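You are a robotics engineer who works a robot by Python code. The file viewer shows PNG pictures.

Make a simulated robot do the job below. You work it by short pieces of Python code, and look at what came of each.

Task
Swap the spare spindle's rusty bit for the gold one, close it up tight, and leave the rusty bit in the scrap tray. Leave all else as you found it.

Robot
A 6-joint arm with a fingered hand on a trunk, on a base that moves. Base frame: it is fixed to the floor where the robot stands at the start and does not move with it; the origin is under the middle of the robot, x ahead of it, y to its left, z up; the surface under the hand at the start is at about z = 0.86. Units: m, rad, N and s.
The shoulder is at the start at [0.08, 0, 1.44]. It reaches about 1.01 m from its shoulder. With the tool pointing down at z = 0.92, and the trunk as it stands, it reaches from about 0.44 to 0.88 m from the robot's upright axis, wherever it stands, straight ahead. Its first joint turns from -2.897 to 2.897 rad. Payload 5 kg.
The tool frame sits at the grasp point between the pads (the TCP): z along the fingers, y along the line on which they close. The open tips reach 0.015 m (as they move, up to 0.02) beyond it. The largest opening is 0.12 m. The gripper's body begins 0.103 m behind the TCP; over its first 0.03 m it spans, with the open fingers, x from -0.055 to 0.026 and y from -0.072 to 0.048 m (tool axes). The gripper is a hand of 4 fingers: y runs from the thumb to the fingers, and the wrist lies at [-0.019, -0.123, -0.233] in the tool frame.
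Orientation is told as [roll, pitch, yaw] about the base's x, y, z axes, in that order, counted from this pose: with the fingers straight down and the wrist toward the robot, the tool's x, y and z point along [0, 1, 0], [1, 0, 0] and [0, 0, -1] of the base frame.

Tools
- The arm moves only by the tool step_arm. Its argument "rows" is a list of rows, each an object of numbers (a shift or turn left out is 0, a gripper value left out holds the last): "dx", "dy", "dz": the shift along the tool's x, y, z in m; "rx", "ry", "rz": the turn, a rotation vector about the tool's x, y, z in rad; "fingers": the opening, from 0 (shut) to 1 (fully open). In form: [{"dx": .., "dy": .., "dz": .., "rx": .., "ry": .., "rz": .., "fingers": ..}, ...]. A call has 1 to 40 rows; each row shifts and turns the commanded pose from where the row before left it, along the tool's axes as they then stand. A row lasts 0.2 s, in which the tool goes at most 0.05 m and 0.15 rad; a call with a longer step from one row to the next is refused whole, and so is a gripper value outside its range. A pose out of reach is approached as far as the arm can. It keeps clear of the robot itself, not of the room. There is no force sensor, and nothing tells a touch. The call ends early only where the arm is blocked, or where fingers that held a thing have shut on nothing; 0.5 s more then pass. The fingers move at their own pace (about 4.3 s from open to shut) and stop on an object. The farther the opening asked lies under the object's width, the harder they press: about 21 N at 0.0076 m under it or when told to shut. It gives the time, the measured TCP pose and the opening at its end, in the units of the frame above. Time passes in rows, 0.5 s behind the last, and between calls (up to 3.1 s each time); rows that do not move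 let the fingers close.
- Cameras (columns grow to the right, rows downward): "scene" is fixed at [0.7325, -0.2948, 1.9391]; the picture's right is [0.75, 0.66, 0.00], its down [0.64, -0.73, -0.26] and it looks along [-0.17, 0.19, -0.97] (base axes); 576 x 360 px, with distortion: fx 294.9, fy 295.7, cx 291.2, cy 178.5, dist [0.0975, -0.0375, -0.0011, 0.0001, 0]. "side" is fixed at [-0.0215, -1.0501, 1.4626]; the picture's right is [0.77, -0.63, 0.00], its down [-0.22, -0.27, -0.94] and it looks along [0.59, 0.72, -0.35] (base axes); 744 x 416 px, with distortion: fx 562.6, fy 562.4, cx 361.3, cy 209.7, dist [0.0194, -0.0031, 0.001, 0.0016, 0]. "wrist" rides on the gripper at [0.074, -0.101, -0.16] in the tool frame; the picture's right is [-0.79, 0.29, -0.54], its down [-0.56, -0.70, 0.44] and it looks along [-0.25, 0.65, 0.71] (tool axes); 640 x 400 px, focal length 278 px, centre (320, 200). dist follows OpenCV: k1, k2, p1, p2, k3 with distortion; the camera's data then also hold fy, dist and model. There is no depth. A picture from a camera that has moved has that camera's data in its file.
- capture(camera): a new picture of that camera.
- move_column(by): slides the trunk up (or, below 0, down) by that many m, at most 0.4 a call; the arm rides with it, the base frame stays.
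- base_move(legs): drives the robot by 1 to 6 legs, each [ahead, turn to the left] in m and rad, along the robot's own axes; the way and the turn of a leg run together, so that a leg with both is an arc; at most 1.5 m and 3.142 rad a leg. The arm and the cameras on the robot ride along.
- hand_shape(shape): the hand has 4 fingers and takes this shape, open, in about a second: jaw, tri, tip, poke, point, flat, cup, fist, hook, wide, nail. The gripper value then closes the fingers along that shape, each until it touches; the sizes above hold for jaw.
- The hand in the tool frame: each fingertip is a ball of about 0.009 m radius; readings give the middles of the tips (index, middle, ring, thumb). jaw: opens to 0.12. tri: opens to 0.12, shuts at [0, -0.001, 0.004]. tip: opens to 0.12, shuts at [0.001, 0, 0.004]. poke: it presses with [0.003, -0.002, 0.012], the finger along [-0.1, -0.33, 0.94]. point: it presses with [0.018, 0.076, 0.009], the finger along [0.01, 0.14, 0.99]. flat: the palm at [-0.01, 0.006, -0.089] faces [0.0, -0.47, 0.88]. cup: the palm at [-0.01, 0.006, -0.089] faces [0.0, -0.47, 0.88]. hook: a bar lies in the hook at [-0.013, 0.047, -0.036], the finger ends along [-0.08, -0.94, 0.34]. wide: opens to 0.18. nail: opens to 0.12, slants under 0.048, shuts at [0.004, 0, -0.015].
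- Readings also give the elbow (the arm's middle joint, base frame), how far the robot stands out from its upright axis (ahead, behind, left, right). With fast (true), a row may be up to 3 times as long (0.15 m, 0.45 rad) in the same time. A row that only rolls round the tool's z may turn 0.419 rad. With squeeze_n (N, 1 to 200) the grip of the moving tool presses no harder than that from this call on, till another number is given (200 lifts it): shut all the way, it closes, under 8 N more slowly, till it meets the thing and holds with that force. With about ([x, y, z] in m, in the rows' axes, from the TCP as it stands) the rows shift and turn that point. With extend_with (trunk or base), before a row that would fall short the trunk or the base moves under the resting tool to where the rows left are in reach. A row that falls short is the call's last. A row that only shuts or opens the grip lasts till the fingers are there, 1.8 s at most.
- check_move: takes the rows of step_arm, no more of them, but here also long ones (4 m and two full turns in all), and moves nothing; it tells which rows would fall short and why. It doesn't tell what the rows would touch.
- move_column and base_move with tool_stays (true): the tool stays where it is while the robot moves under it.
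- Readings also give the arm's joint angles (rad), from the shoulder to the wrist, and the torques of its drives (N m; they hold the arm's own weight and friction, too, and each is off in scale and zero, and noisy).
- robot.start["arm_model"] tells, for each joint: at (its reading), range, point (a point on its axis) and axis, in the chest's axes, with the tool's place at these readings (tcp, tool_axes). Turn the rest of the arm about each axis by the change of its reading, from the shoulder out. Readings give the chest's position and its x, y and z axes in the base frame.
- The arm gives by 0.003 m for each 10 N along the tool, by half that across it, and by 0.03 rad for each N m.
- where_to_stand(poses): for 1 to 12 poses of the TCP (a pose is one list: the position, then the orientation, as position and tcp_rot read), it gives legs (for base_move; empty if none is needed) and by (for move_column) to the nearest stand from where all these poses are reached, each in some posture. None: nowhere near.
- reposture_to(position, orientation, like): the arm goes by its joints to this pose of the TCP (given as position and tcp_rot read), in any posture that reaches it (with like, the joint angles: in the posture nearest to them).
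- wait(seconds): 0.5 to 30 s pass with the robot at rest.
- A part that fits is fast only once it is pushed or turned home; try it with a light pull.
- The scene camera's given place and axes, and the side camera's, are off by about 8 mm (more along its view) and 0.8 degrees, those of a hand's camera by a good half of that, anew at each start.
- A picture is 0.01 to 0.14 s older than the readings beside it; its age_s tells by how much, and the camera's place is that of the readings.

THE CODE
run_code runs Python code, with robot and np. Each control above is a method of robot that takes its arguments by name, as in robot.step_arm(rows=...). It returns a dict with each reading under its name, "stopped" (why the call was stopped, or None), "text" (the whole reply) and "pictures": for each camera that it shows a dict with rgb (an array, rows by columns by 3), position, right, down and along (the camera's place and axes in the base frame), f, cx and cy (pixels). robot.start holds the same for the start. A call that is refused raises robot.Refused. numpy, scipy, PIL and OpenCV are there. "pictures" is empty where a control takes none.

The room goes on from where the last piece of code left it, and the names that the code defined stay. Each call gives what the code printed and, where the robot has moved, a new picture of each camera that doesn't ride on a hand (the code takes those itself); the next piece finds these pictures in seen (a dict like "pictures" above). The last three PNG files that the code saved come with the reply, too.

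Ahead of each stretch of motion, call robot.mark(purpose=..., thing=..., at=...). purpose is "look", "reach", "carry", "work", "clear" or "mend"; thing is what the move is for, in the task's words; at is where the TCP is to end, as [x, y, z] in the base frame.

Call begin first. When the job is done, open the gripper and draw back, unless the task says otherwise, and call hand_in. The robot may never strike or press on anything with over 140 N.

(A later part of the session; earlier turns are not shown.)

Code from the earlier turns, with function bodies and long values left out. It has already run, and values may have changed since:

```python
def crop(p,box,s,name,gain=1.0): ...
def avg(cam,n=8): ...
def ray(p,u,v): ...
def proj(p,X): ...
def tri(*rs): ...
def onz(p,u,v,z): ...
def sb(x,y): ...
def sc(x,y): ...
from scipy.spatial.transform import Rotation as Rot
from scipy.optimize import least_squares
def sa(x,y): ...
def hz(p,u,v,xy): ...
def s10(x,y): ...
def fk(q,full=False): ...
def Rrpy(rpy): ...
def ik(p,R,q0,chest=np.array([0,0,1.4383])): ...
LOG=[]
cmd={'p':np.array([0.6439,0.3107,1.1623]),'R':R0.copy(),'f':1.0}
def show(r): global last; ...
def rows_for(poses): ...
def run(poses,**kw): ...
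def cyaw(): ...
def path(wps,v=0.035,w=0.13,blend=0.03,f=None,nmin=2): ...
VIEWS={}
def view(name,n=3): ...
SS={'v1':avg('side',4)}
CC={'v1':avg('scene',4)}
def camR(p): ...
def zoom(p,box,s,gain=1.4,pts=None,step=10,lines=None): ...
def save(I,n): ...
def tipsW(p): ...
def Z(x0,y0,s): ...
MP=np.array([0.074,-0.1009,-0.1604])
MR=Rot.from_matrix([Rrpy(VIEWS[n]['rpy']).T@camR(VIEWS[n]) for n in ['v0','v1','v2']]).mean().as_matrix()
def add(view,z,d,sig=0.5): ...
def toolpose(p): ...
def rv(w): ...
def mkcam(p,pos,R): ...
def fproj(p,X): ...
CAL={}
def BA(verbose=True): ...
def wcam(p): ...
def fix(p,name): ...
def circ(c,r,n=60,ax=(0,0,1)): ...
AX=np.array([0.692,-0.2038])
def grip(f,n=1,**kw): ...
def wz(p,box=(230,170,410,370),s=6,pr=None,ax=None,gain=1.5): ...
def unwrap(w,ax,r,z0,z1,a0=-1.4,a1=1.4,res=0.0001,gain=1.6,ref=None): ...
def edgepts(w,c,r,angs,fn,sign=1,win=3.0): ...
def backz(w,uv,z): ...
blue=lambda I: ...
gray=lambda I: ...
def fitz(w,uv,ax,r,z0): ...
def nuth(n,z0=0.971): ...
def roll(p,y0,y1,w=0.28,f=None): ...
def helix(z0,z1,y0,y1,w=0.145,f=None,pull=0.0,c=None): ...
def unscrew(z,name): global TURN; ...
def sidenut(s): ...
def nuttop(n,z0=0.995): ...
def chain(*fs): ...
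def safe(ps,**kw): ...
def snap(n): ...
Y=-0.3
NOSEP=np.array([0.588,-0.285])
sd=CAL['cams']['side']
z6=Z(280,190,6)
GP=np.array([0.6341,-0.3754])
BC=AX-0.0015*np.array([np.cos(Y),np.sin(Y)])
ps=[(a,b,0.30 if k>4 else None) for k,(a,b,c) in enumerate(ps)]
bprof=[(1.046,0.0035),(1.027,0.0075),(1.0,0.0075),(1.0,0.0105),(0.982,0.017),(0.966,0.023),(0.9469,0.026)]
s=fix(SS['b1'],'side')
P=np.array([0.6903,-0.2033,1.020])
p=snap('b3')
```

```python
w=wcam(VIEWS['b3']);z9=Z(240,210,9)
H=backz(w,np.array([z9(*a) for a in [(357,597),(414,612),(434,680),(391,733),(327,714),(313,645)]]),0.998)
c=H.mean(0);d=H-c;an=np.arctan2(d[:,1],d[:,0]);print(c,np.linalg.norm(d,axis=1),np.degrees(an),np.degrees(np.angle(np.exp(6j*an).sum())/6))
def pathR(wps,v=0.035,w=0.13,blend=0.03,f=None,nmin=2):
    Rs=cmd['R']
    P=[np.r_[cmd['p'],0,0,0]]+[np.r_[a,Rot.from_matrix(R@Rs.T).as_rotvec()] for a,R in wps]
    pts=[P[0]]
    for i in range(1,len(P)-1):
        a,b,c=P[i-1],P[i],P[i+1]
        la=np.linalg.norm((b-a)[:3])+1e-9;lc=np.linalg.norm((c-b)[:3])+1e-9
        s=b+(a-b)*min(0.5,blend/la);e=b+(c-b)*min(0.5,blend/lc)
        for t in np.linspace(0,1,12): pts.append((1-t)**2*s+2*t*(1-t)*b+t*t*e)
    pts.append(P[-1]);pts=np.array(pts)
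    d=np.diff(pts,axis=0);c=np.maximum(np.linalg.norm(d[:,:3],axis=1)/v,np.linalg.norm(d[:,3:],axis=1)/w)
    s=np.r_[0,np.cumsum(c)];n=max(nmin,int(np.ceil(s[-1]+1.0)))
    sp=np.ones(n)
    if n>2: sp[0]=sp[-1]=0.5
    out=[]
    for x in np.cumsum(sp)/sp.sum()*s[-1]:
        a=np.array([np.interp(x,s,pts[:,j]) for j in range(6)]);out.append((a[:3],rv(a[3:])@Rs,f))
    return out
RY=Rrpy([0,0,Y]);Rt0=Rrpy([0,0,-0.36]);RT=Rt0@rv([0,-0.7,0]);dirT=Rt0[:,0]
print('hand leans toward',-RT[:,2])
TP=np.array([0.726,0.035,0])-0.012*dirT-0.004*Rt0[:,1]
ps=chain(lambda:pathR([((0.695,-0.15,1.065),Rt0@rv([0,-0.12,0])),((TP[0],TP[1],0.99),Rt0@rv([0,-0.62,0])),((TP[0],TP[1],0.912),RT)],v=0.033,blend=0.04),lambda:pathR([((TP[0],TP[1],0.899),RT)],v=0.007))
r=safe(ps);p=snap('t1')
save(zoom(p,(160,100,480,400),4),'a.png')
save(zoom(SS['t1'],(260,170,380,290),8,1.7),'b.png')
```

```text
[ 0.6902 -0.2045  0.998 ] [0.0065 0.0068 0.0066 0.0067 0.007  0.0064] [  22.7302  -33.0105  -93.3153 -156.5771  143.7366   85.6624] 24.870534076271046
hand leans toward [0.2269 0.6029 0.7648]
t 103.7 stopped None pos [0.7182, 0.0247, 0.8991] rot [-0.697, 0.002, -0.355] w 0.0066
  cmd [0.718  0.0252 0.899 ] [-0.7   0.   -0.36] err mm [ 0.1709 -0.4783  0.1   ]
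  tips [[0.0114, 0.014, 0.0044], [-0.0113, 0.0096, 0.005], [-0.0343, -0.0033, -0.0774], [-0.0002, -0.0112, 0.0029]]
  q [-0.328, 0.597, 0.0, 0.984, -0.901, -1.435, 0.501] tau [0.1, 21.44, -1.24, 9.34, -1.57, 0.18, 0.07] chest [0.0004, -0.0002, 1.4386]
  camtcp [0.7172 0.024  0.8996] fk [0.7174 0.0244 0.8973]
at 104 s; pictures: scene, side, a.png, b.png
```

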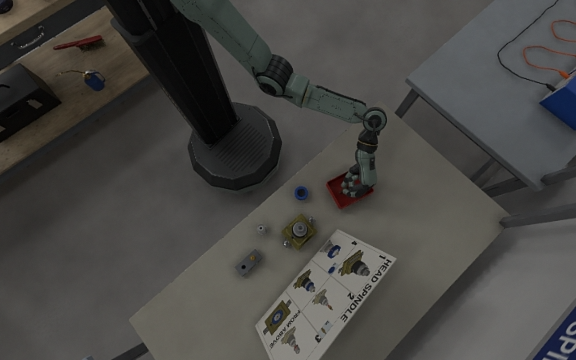

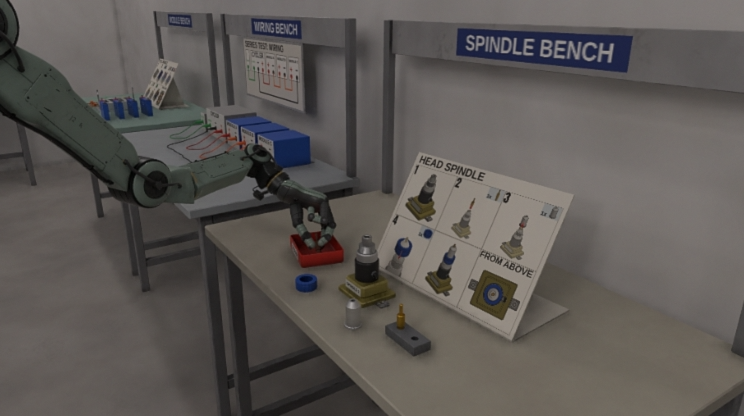

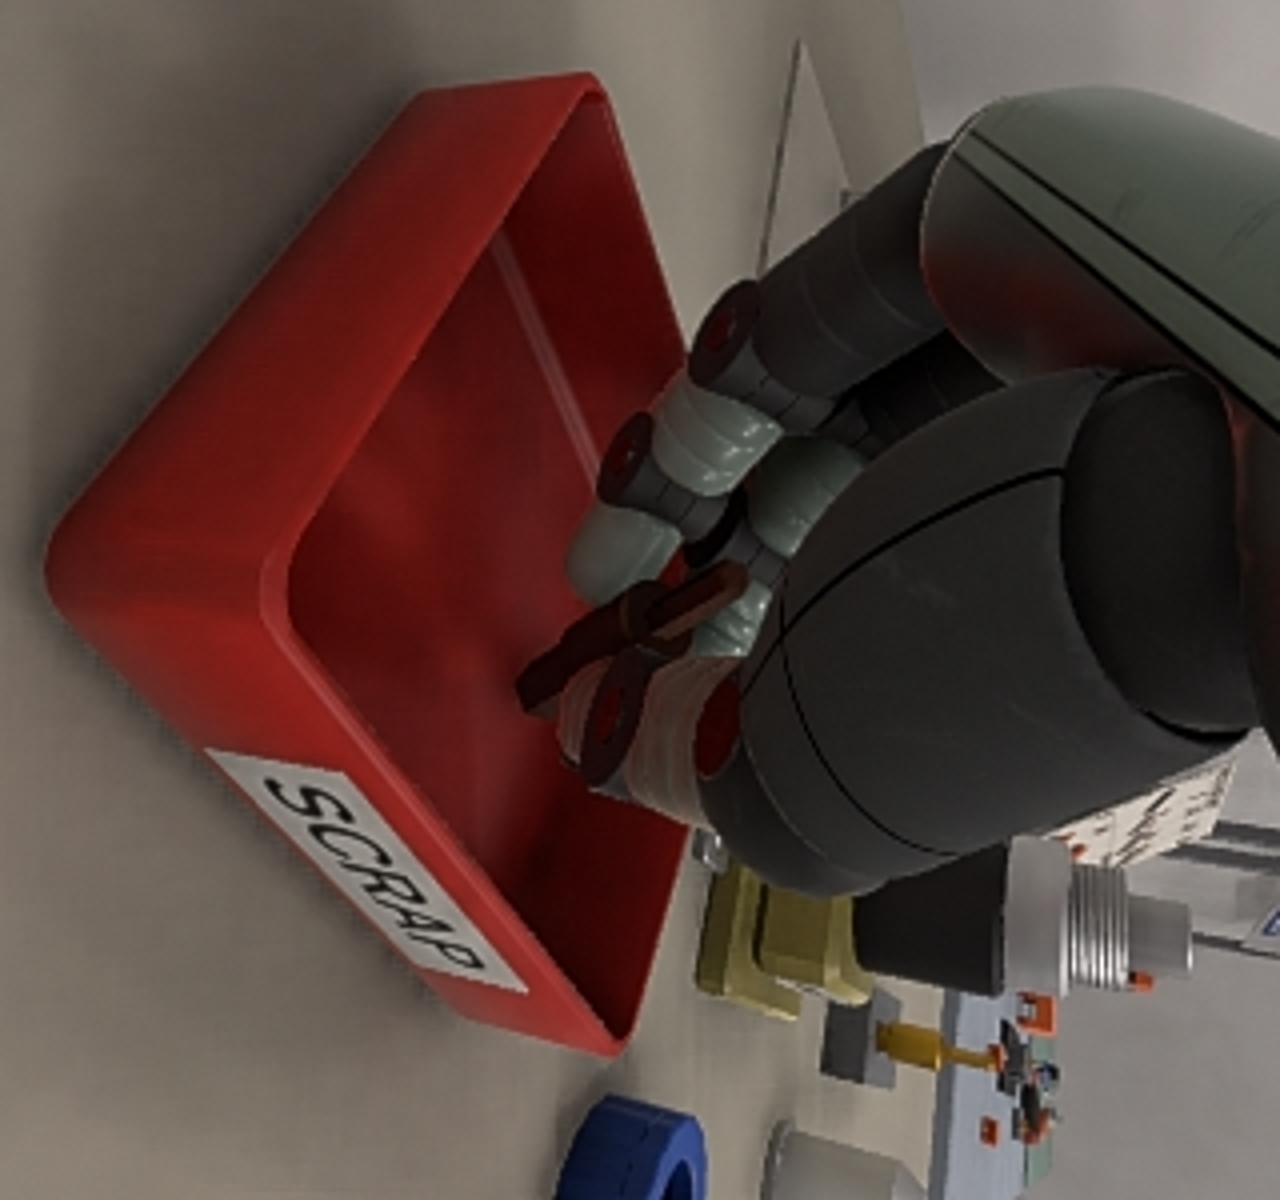

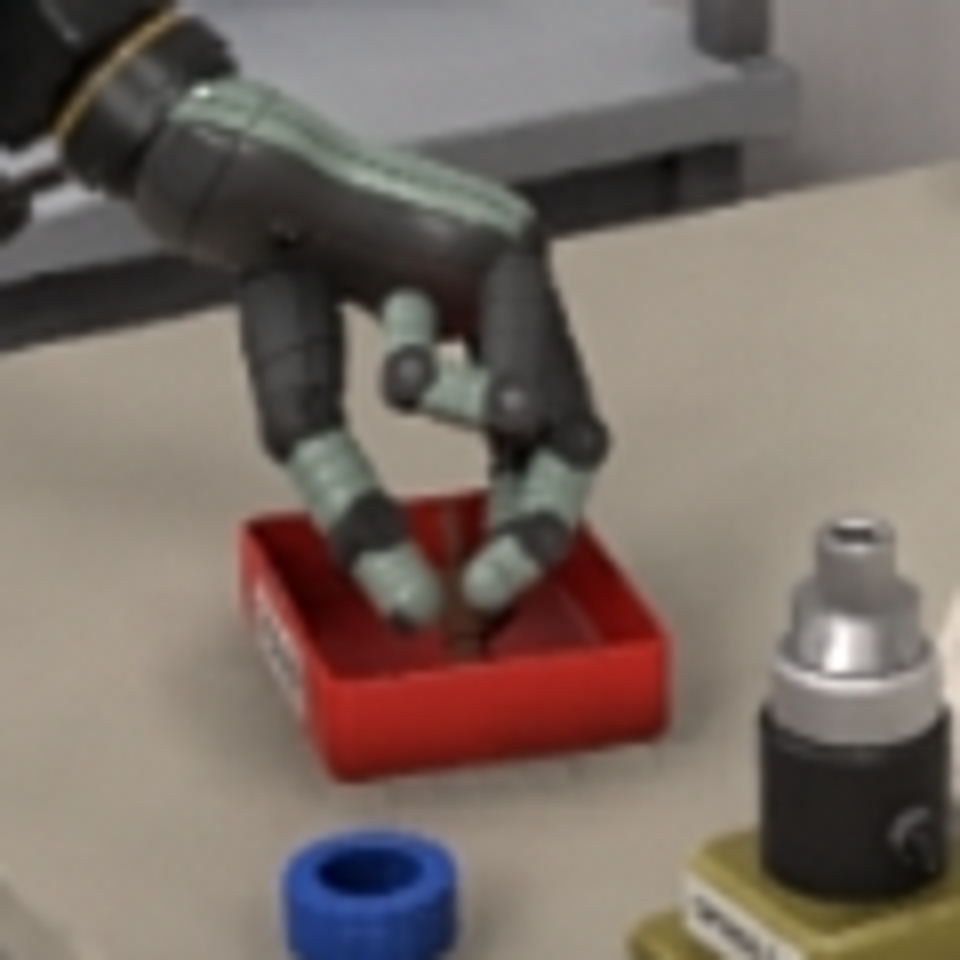

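```python
robot.mark(purpose='clear',thing='rusty bit',at=[0.718,0.025,0.897])
P=np.array([TP[0],TP[1],0.897])
r=run([(P,RT,None),(P,RT,0.30)]);p=snap('t2')
save(zoom(p,(160,100,480,400),3),'c.png')
robot.mark(purpose='reach',thing='gold bit',at=[0.632,-0.375,0.905])
GC=GP-0.002*RY[:2,1]
ps=pathR([((TP[0],TP[1]+0.003,0.985),Rt0@rv([0,-0.6,0])),((0.69,-0.10,1.06),Rt0@rv([0,-0.2,0])),((0.645,-0.33,1.05),RY),((*GC,1.0),RY),((*GC,0.955),RY)],v=0.038,blend=0.04)
r=safe(ps);p=snap('k1');CC['k1']=avg('scene',4)
gprof=[(0.9315,0.0035),(0.911,0.0075),(0.8826,0.0075)]
save(wz(p,(240,210,360,330),9,gprof,GP),'a.png')
save(zoom(CC['k1'],(290,150,390,230),9,1.7),'b.png')
```

```text
t 105.5 stopped None pos [0.717, 0.0242, 0.8974] rot [-0.697, 0.002, -0.355] w 0.0355
  cmd [0.718  0.0252 0.897 ] [-0.7   0.   -0.36] err mm [-1.0291 -0.9783  0.4   ]
  tips [[0.0113, 0.0286, 0.0046], [-0.0102, 0.0266, 0.0044], [-0.0323, -0.0083, -0.0656], [0.0006, -0.0285, 0.0043]]
  q [-0.326, 0.595, 0.0, 0.984, -0.901, -1.431, 0.503] tau [0.11, 22.02, -1.45, 8.97, -1.6, 0.27, 0.12] chest [0.0004, -0.0002, 1.4386]
  camtcp [0.7172 0.0234 0.8975] fk [0.7175 0.0232 0.896 ]
t 109.3 stopped None pos [0.6339, -0.3776, 0.9567] rot [-0.001, 0.001, -0.303] w 0.036
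  cmd [ 0.6322 -0.3748  0.955 ] [-0.   0.  -0.3] err mm [ 1.7107 -2.791   1.7   ]
  tips [[0.0123, 0.0266, 0.0048], [-0.0102, 0.0266, 0.0044], [-0.0323, -0.0083, -0.0656], [0.0006, -0.0285, 0.0043]]
  q [0.695, 0.499, 0.0, 1.445, 0.237, -1.346, -0.375] tau [0.14, 19.87, -1.19, 9.38, 0.59, 1.28, 0.03] chest [0.0005, -0.0004, 1.4386]
  camtcp [ 0.6325 -0.3773  0.9556] fk [ 0.6324 -0.3766  0.9542]
at 109 s; pictures: scene, side, c.png, a.png, b.png
```

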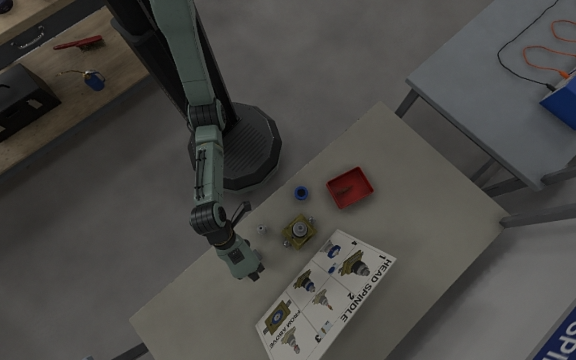

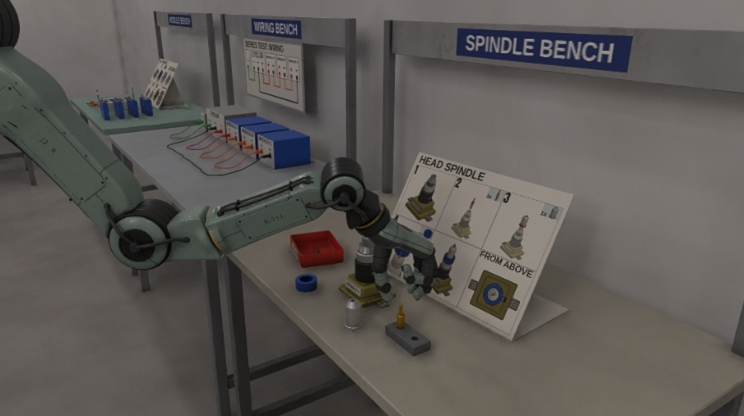

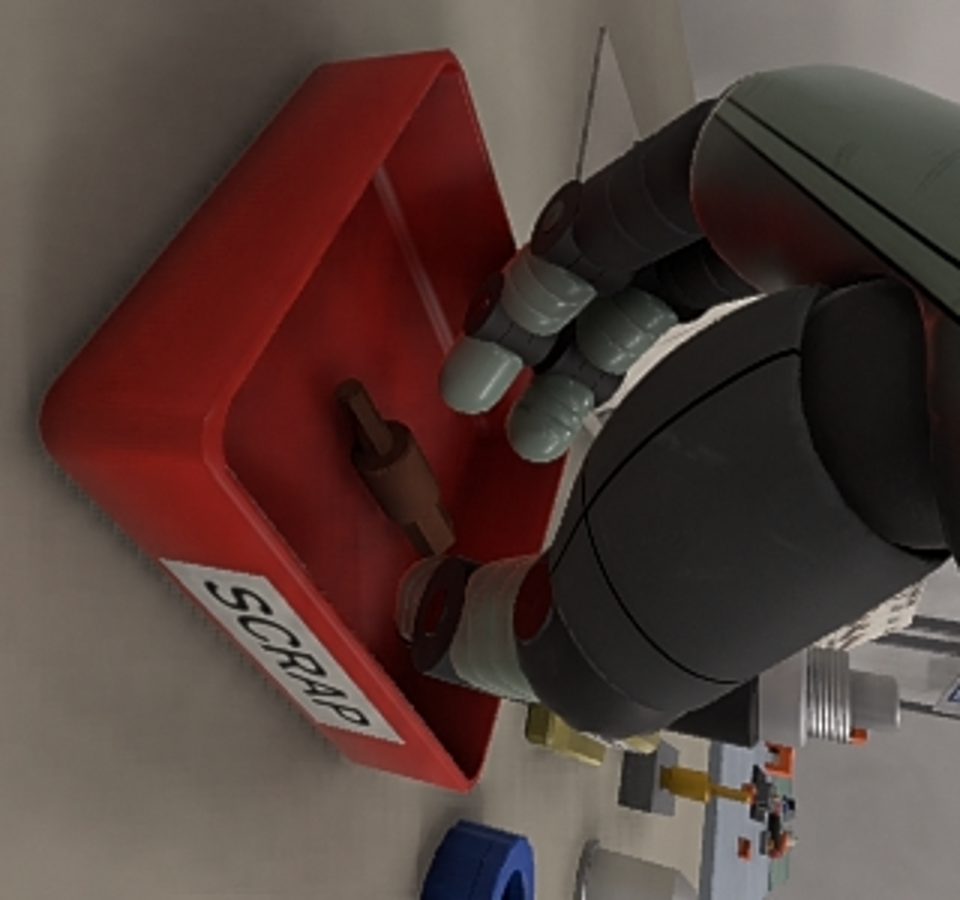

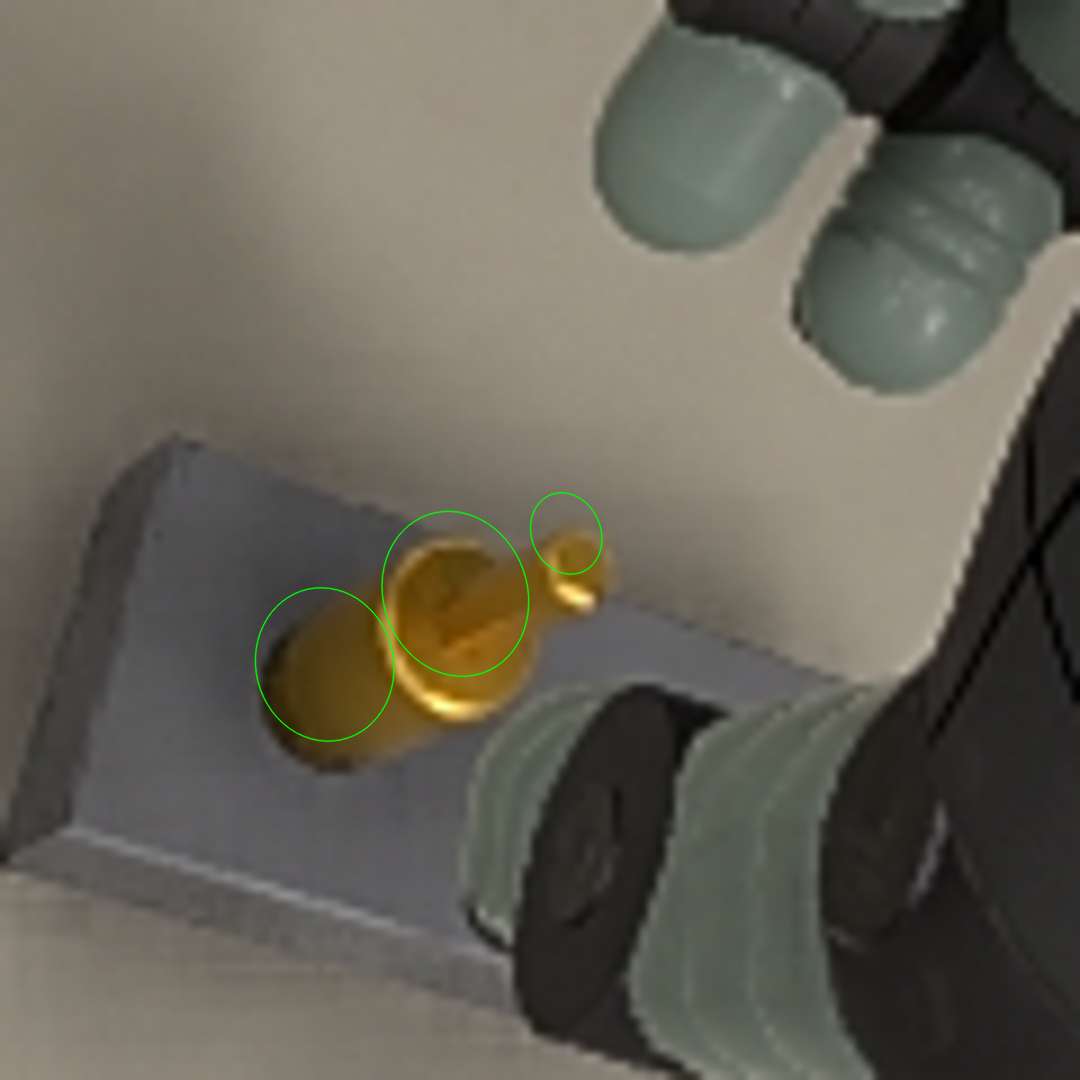

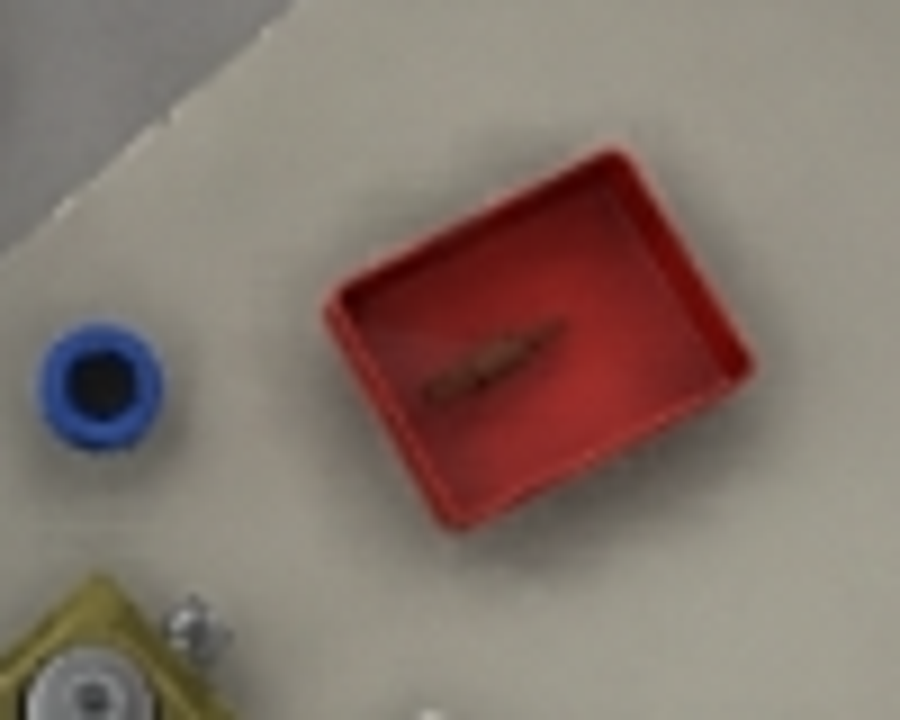

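```python
def best(n):
    """camera and tool pose averaged over the independent readings"""
    p=VIEWS[n];t,R=toolpose(p);l=[x for x in LOG if x['joint angles']==p['q']][-1]
    tf,Rf=fk(p['q']);tf=tf+l['chest position']
    t=(t+p['tcp']+tf)/3;R=Rot.from_matrix([R,Rrpy(p['rpy']),Rf]).mean().as_matrix();m=CAL['m']
    return mkcam(p,t+R@(MP+m[:3]),R@rv(m[3:])@MR),t,R
w,t,R=best('k1');sd=CAL['cams']['side']
A,e=tri(ray(w,*z9(578,568)),ray(sd,*z6(727,687)));print('tip',A,e)
B,e=tri(ray(w,*z9(462,630)),ray(sd,*z6(726,749)));print('shoulder',B,e)
print('base',tri(ray(w,*z9(333,693)),ray(sd,*z6(724,823))))
print(onz(w,*z9(578,568),0.9315),onz(w,*z9(462,630),0.910),t)
GP=onz(w,*z9(462,630),B[2])[:2];print(GP)
cmd['p']=t.copy()
GC=GP-0.002*RY[:2,1]
r=run(path([(*GC,0.93,Y),(*GC,B[2]-0.0055,Y)],v=0.015));p=snap('k2')
w,t,R=best('k2');print(t)
gprof=[(A[2],0.0035),(B[2],0.0075),(0.8826,0.0075)]
save(zoom(w,(260,210,370,320),9,1.5,lines=[fproj(w,circ([*GP,z],r)) for z,r in gprof],pts=fproj(w,t+np.array([[0,0.002,-0.0055],[0,0.002,-0.026]])@R.T)),'a.png')
s=fix(SS['k2'],'side');save(zoom(s,(360,270,450,360),10,1.7,pts=fproj(s,t+p['tips']@R.T)),'b.png')
```

```text
tip [ 0.6317 -0.3763  0.9325] [np.float64(0.00040837998257545275), np.float64(0.00040837998257536)]
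shoulder [ 0.6317 -0.3767  0.9105] [np.float64(0.0004060483294098546), np.float64(0.0004060483294098583)]
base (array([ 0.6319, -0.3764,  0.8835]), [np.float64(0.0004968902239934634), np.float64(0.0004968902239935747)])
[ 0.6317 -0.3766  0.9315] [ 0.6315 -0.3767  0.91  ] [ 0.6329 -0.3772  0.9555]
[ 0.6313 -0.3764]
t 110.7 stopped None pos [0.6291, -0.3749, 0.9046] rot [-0.002, 0.001, -0.303] w 0.036
  cmd [ 0.6294 -0.3759  0.905 ] [ 0.   0.  -0.3] err mm [-0.3304  0.9531 -0.4411]
  tips [[0.0123, 0.0266, 0.0048], [-0.0102, 0.0266, 0.0044], [-0.0323, -0.0083, -0.0656], [0.0006, -0.0285, 0.0043]]
  q [0.696, 0.464, 0.0, 1.351, 0.248, -1.22, -0.41] tau [0.3, 19.47, -0.79, 10.57, 0.74, 1.26, 0.08] chest [0.0004, -0.0006, 1.4386]
  camtcp [ 0.6293 -0.3756  0.9046] fk [ 0.6296 -0.375   0.9033]
[ 0.6293 -0.3752  0.9042]
at 111 s; pictures: scene, side, a.png, b.png
```

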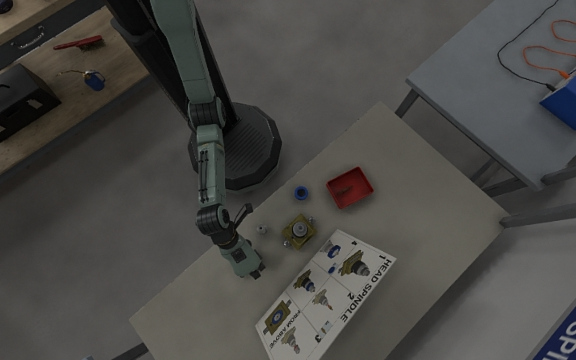

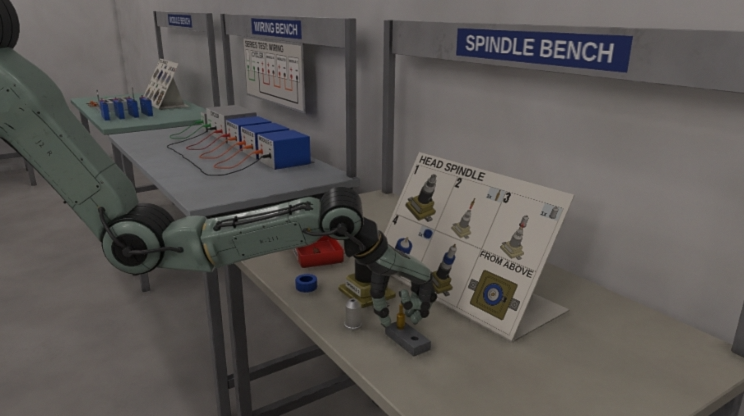

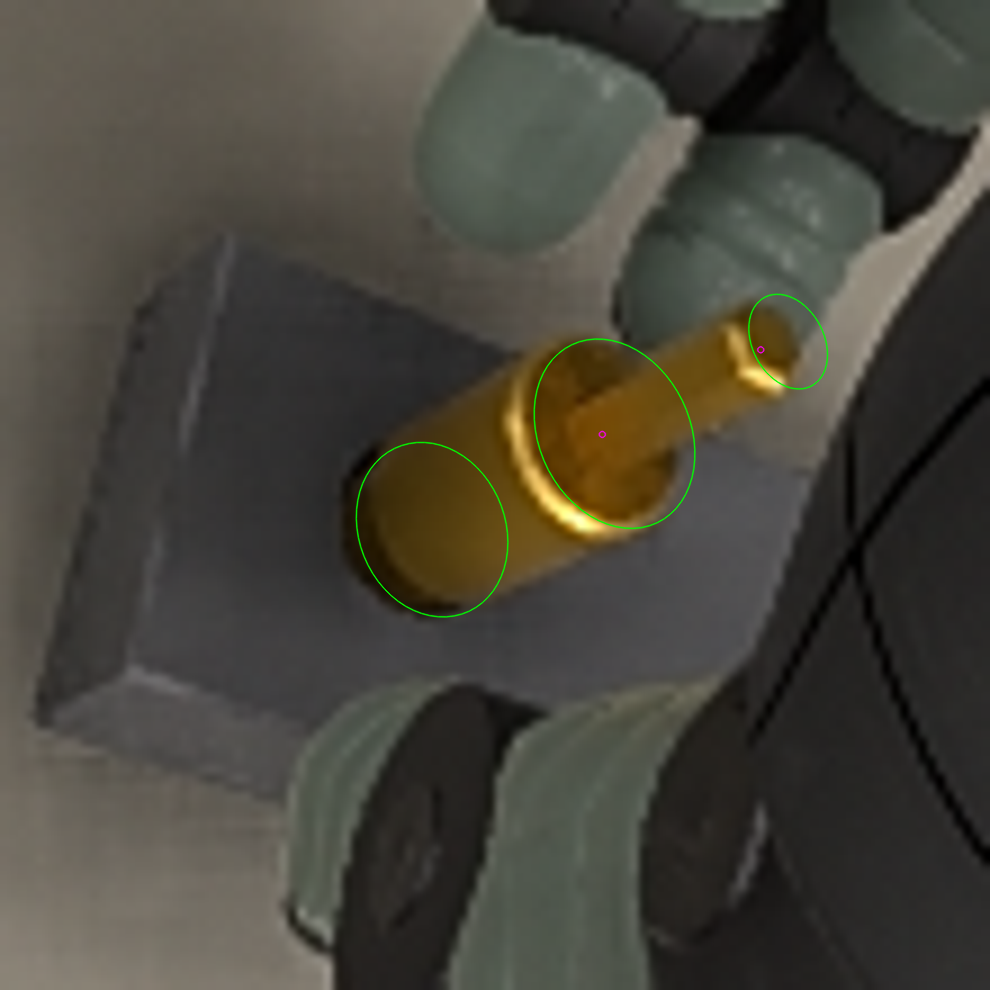

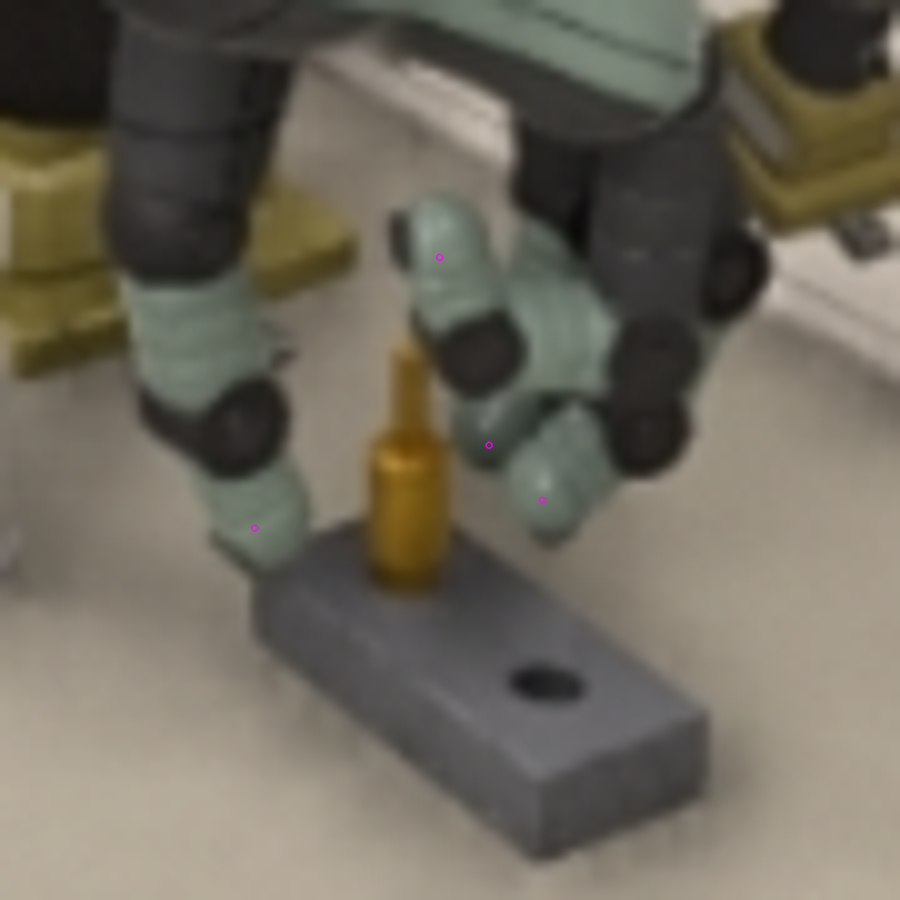

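```python
r=grip(0.0,squeeze_n=12);snap('k3')
robot.mark(purpose='carry',thing='gold bit',at=[0.690,-0.203,1.02])
if 0.003<r['width']<0.011:
    r=run(path([(*(GC+[0.0007,0]),0.95,Y)],v=0.008));p=snap('k4');p=view('k4',10);SS['k4']=avg('side',10)
    save(np.hstack([wz(VIEWS[n],(275,220,360,305),10) for n in ['k3','k4']]),'a.png')
    save(np.hstack([zoom(SS[n],(365,255,435,345),10,1.7) for n in ['k3','k4']]),'b.png')
```

```text
t 112.8 stopped None pos [0.6291, -0.3749, 0.905] rot [-0.002, 0.001, -0.303] w 0.006
  cmd [ 0.6294 -0.3759  0.905 ] [ 0.   0.  -0.3] err mm [-0.3304  0.9531 -0.0411]
  tips [[0.0121, 0.0128, 0.0047], [-0.0112, 0.0122, 0.0051], [-0.033, -0.008, -0.0707], [0.0007, -0.0115, 0.0026]]
  q [0.696, 0.464, 0.0, 1.353, 0.248, -1.22, -0.41] tau [-0.29, 19.84, -0.52, 9.92, 0.74, 1.04, 0.1] chest [0.0004, -0.0005, 1.4386]
  camtcp [ 0.6293 -0.3757  0.905 ] fk [ 0.6299 -0.3751  0.9042]
t 114.6 stopped None pos [0.6301, -0.3754, 0.9497] rot [-0.002, 0.001, -0.303] w 0.0054
  cmd [ 0.6301 -0.3759  0.95  ] [ 0.   0.  -0.3] err mm [-0.0304  0.4531 -0.3   ]
  tips [[0.0124, 0.0144, 0.0049], [-0.0121, 0.011, 0.0039], [-0.033, -0.0059, -0.0778], [0.0013, -0.0116, 0.0037]]
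  q [0.696, 0.487, 0.0, 1.447, 0.237, -1.333, -0.379] tau [-0.48, 21.44, -1.26, 10.36, 0.78, 1.18, 0.13] chest [0.0004, -0.0006, 1.4386]
  camtcp [ 0.6303 -0.3765  0.9478] fk [ 0.6299 -0.376   0.9485]
at 115 s; pictures: scene, side, a.png, b.png
```

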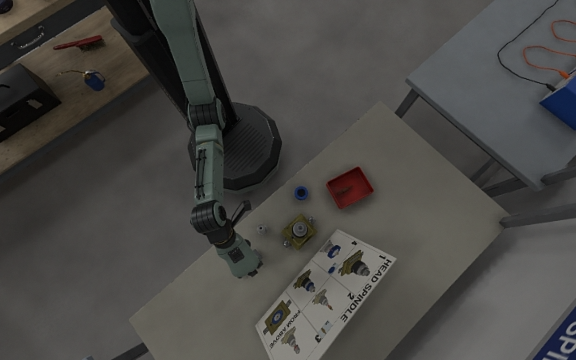

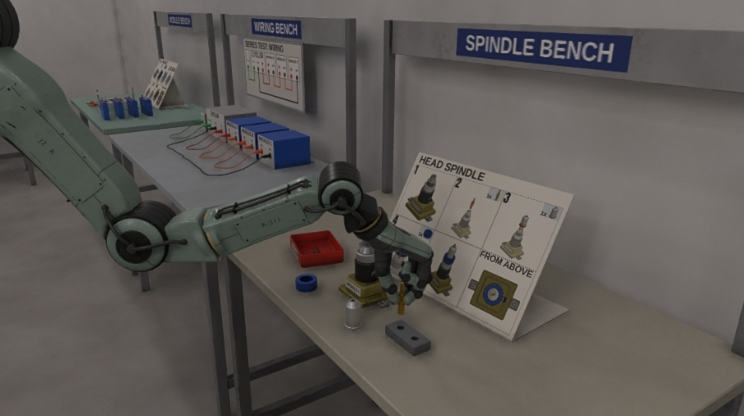

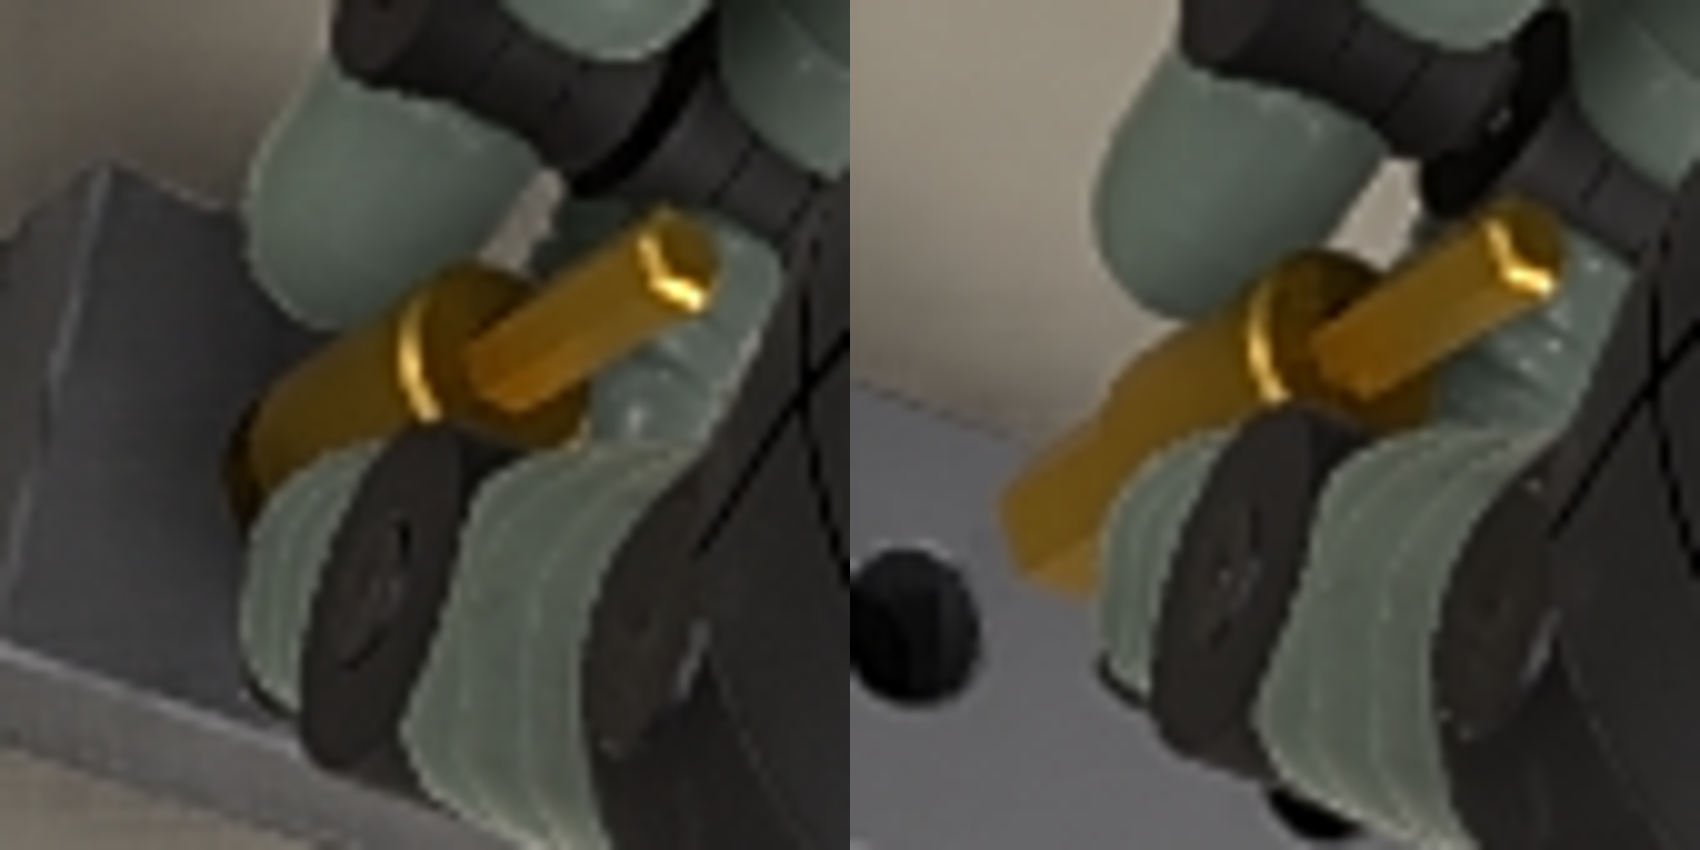

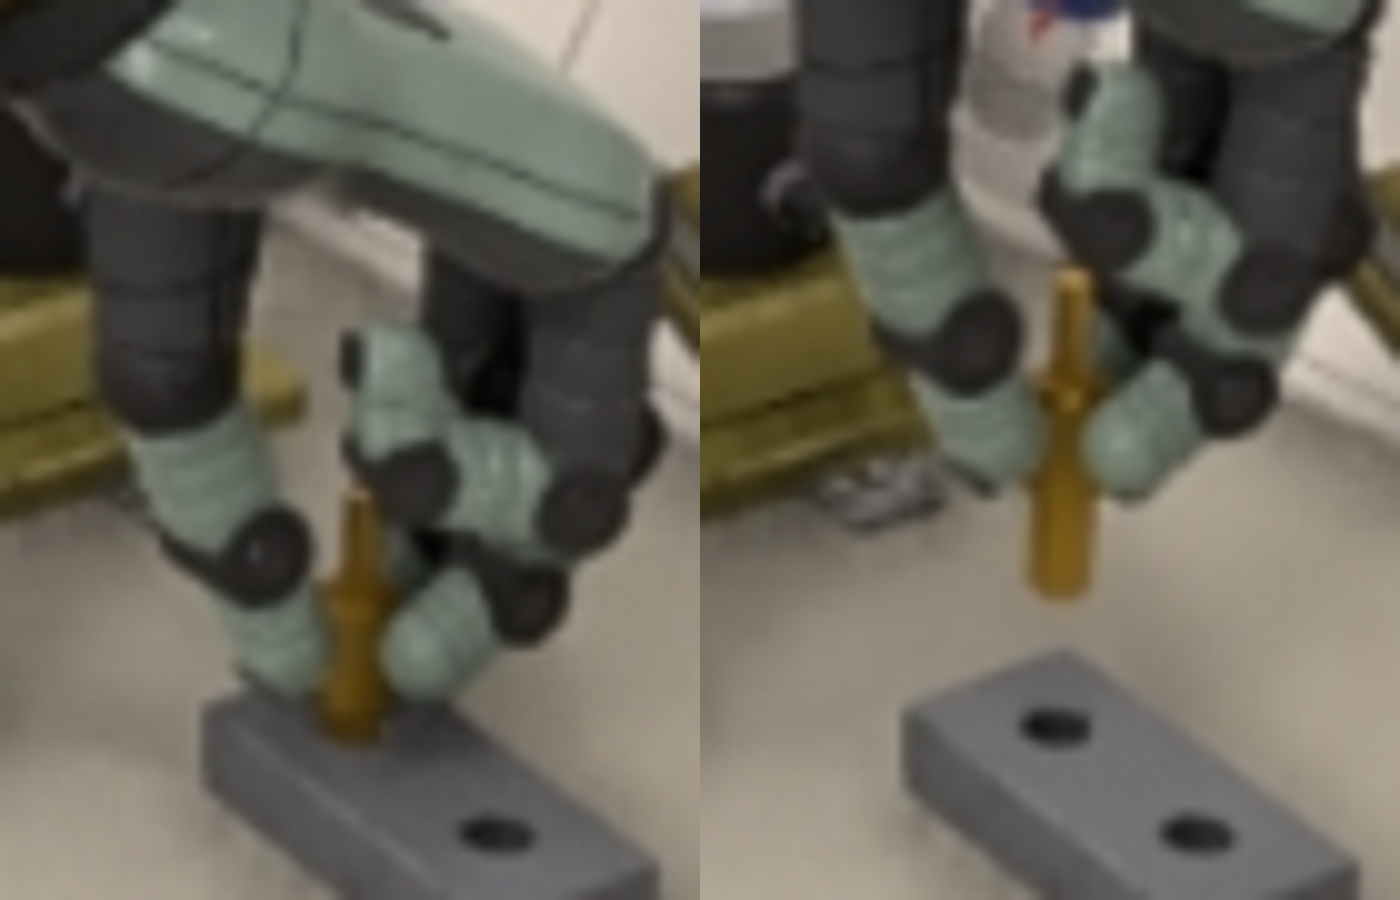

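```python
save(np.vstack([zoom(VIEWS['k4'],(282,234,354,286),16,1.6),zoom(VIEWS['b3'],(282,234,354,286),16,2.2)]),'a.png')
save(np.hstack([zoom(SS['k4'],(388,277,416,320),20,1.7),zoom(SS['b3'],(354,191,382,234),20,2.2)]),'b.png')
save(zoom(VIEWS['b3'],(264,264,300,300),24,1.5),'c.png')
```

```text
at 115 s; pictures: a.png, b.png, c.png
```

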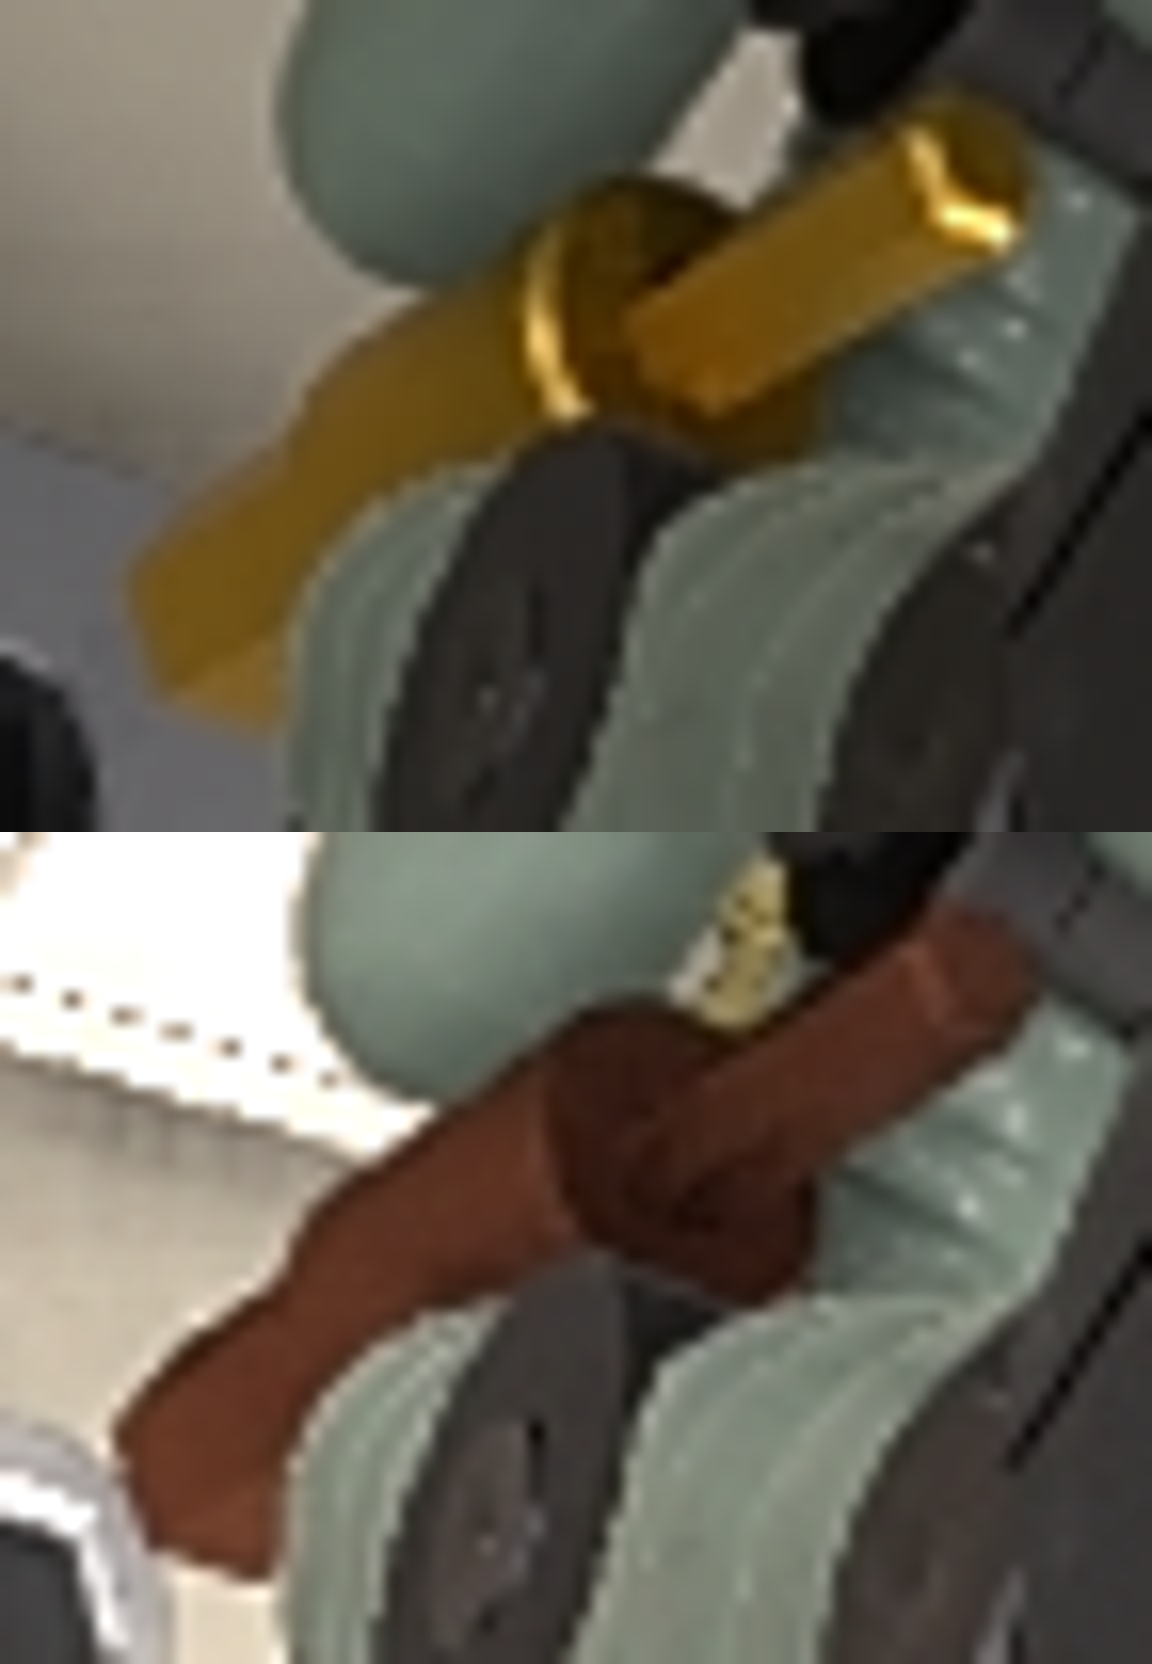

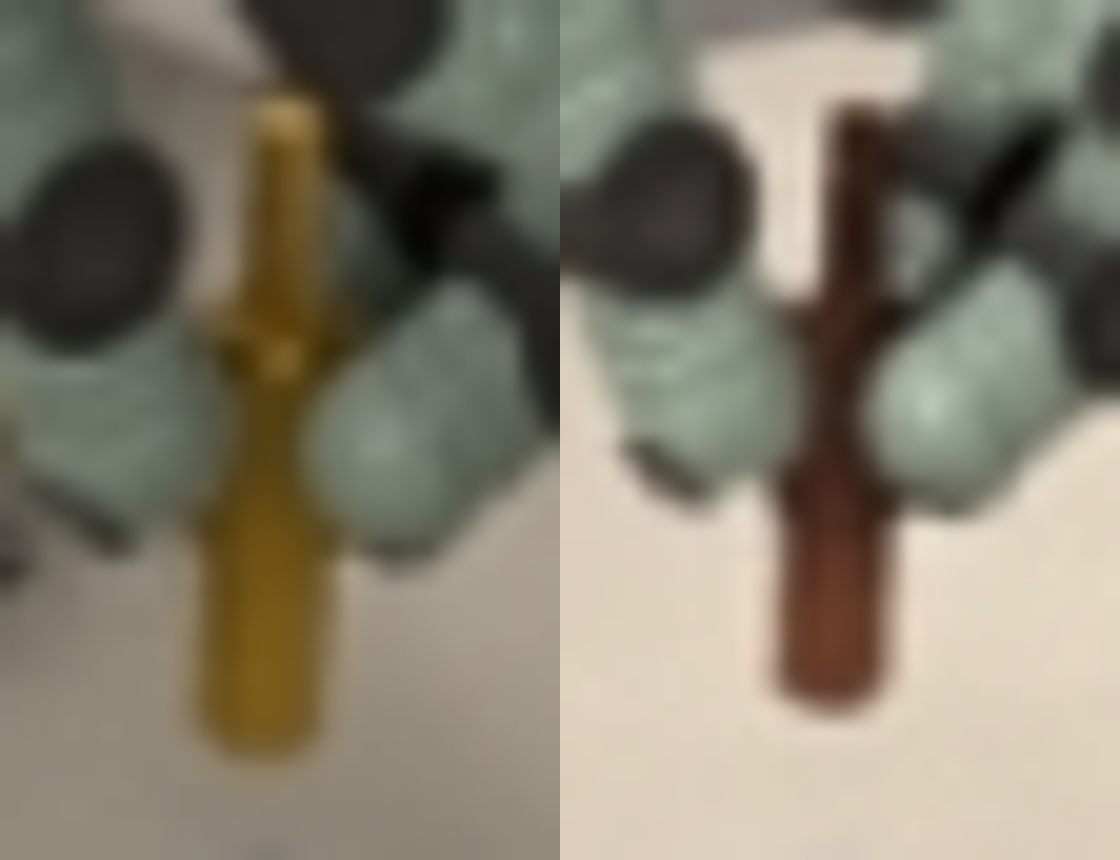

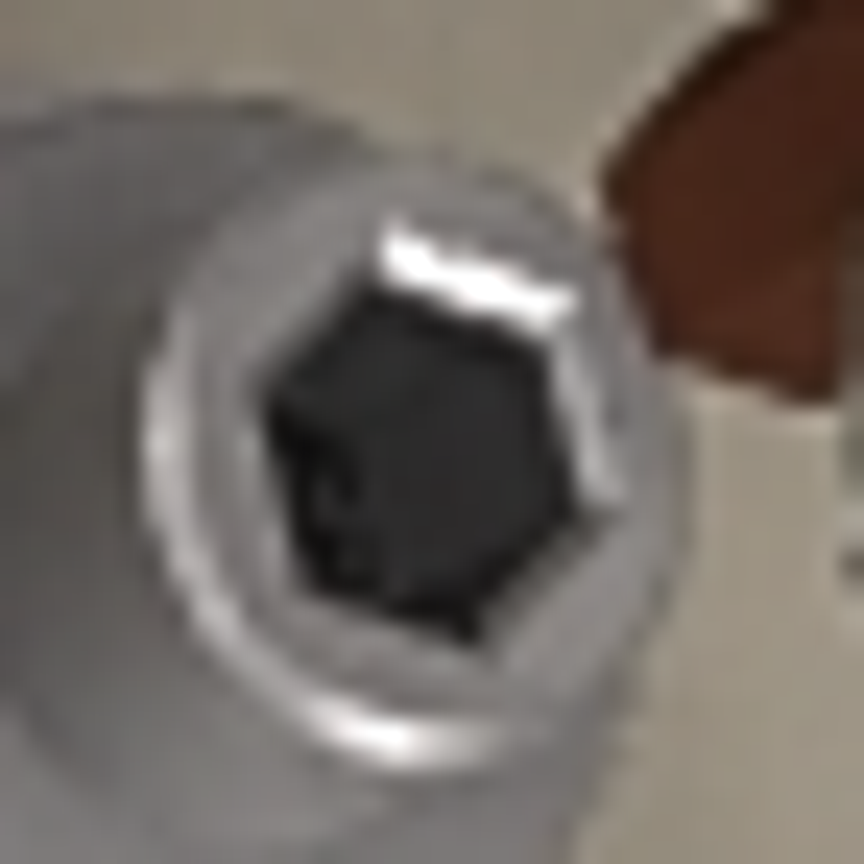

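```python
z16=Z(282,234,16);z24=Z(264,264,24)
def bitpose(n,wo,so,L=0.0635,Rh=0.0062):
    w,t,R=best(n);sd=CAL['cams']['side']
    def model(x):
        B=x[:3];Rb=rv([x[3],x[4],0])@rv([0,0,x[5]]);L=x[6];Rh=x[7]
        d={'tip':B+Rb@[0,0,L],'sh':B+Rb@[0,0,L-0.0205],'bot':B}
        for k in range(3):
            a=np.radians(85+60*k);d['c%d'%k]=B+Rb@[Rh*np.cos(a),Rh*np.sin(a),0]
        return d,Rb
    def res(x):
        d,_=model(x)
        return np.r_[np.ravel([(fproj(w,d[k])[0]-v)/0.3 for k,v in wo.items()]),np.ravel([(fproj(sd,d[k])[0]+x[8:10]-v)/[0.15,0.3] for k,v in so.items()]),(x[6]-L)/0.002,(x[7]-Rh)/0.0005,x[8:10]/0.4]
    s=least_squares(res,np.r_[t+R@[0,0.002,0.038],0,0,0,L,Rh,0,0],x_scale=[1e-3]*3+[.01]*3+[1e-3]*2+[1,1])
    print(n,'bottom',s.x[:3],'in tool',R.T@(s.x[:3]-t),'tilt,phase deg',np.degrees(s.x[3:6]),s.x[6:],'cost',s.cost,'sd',np.degrees(np.sqrt(np.diag(np.linalg.inv(s.jac.T@s.jac)))[3:6]))
    return s.x[:3],model(s.x)[1],t,R
WG={'tip':z16(968,172),'sh':z16(676,326),'c0':z16(122,583),'c1':z16(153,690),'c2':z16(255,738)}
zk=Z(388,277,20);zb=Z(354,191,20)
Bg,Rg,tg,Rtg=bitpose('k4',WG,{'tip':zk(288,115),'sh':zk(277,335),'bot':zk(257,738)})
_=bitpose('b3',{'tip':z16(985,138),'sh':z16(680,322),'c0':z16(112,607),'c1':z16(146,712),'c2':z16(255,752)},{'tip':zb(303,112),'sh':zb(288,312),'bot':zb(270,697)})
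w,t,R=best('b3')
H=backz(w,np.array([z24(*a) for a in [(372,283),(545,337),(585,513),(475,648),(303,590),(263,400)]]),0.9985)
c=H.mean(0);d=H-c;an=np.arctan2(d[:,1],d[:,0]);print(c,np.linalg.norm(d,axis=1),np.degrees(an),np.degrees(np.angle(np.exp(6j*an).sum())/6))
print(tri(ray(w,*z24(424,462)),ray(CAL['cams']['side'],*Z(335,175,10)(320,620))))
```

```text
k4 bottom [ 0.6325 -0.375   0.9116] in tool [0.0018 0.0021 0.0371] tilt,phase deg [-0.4834  1.8202 -2.9877] [ 0.0634  0.0059  0.2941 -0.2469] cost 10.972014336437294 sd [0.2889 0.2685 2.0553]
b3 bottom [ 0.6926 -0.2037  1.0241] in tool [0.0019 0.0011 0.0372] tilt,phase deg [0.3188 3.5541 0.7107] [0.0638 0.0059 0.1824 0.164 ] cost 10.070228181622973 sd [0.3177 0.2836 2.0616]
[ 0.691  -0.2042  0.9985] [0.0066 0.0068 0.0066 0.0068 0.0068 0.0066] [  26.0125  -38.1274  -95.615  -155.9001  142.6242   82.1035] 23.513697060883008
(array([ 0.6913, -0.2045,  0.9983]), [np.float64(0.0003625790426038809), np.float64(0.0003625790426038466)])
at 115 s; pictures: none, as the robot has not moved
```

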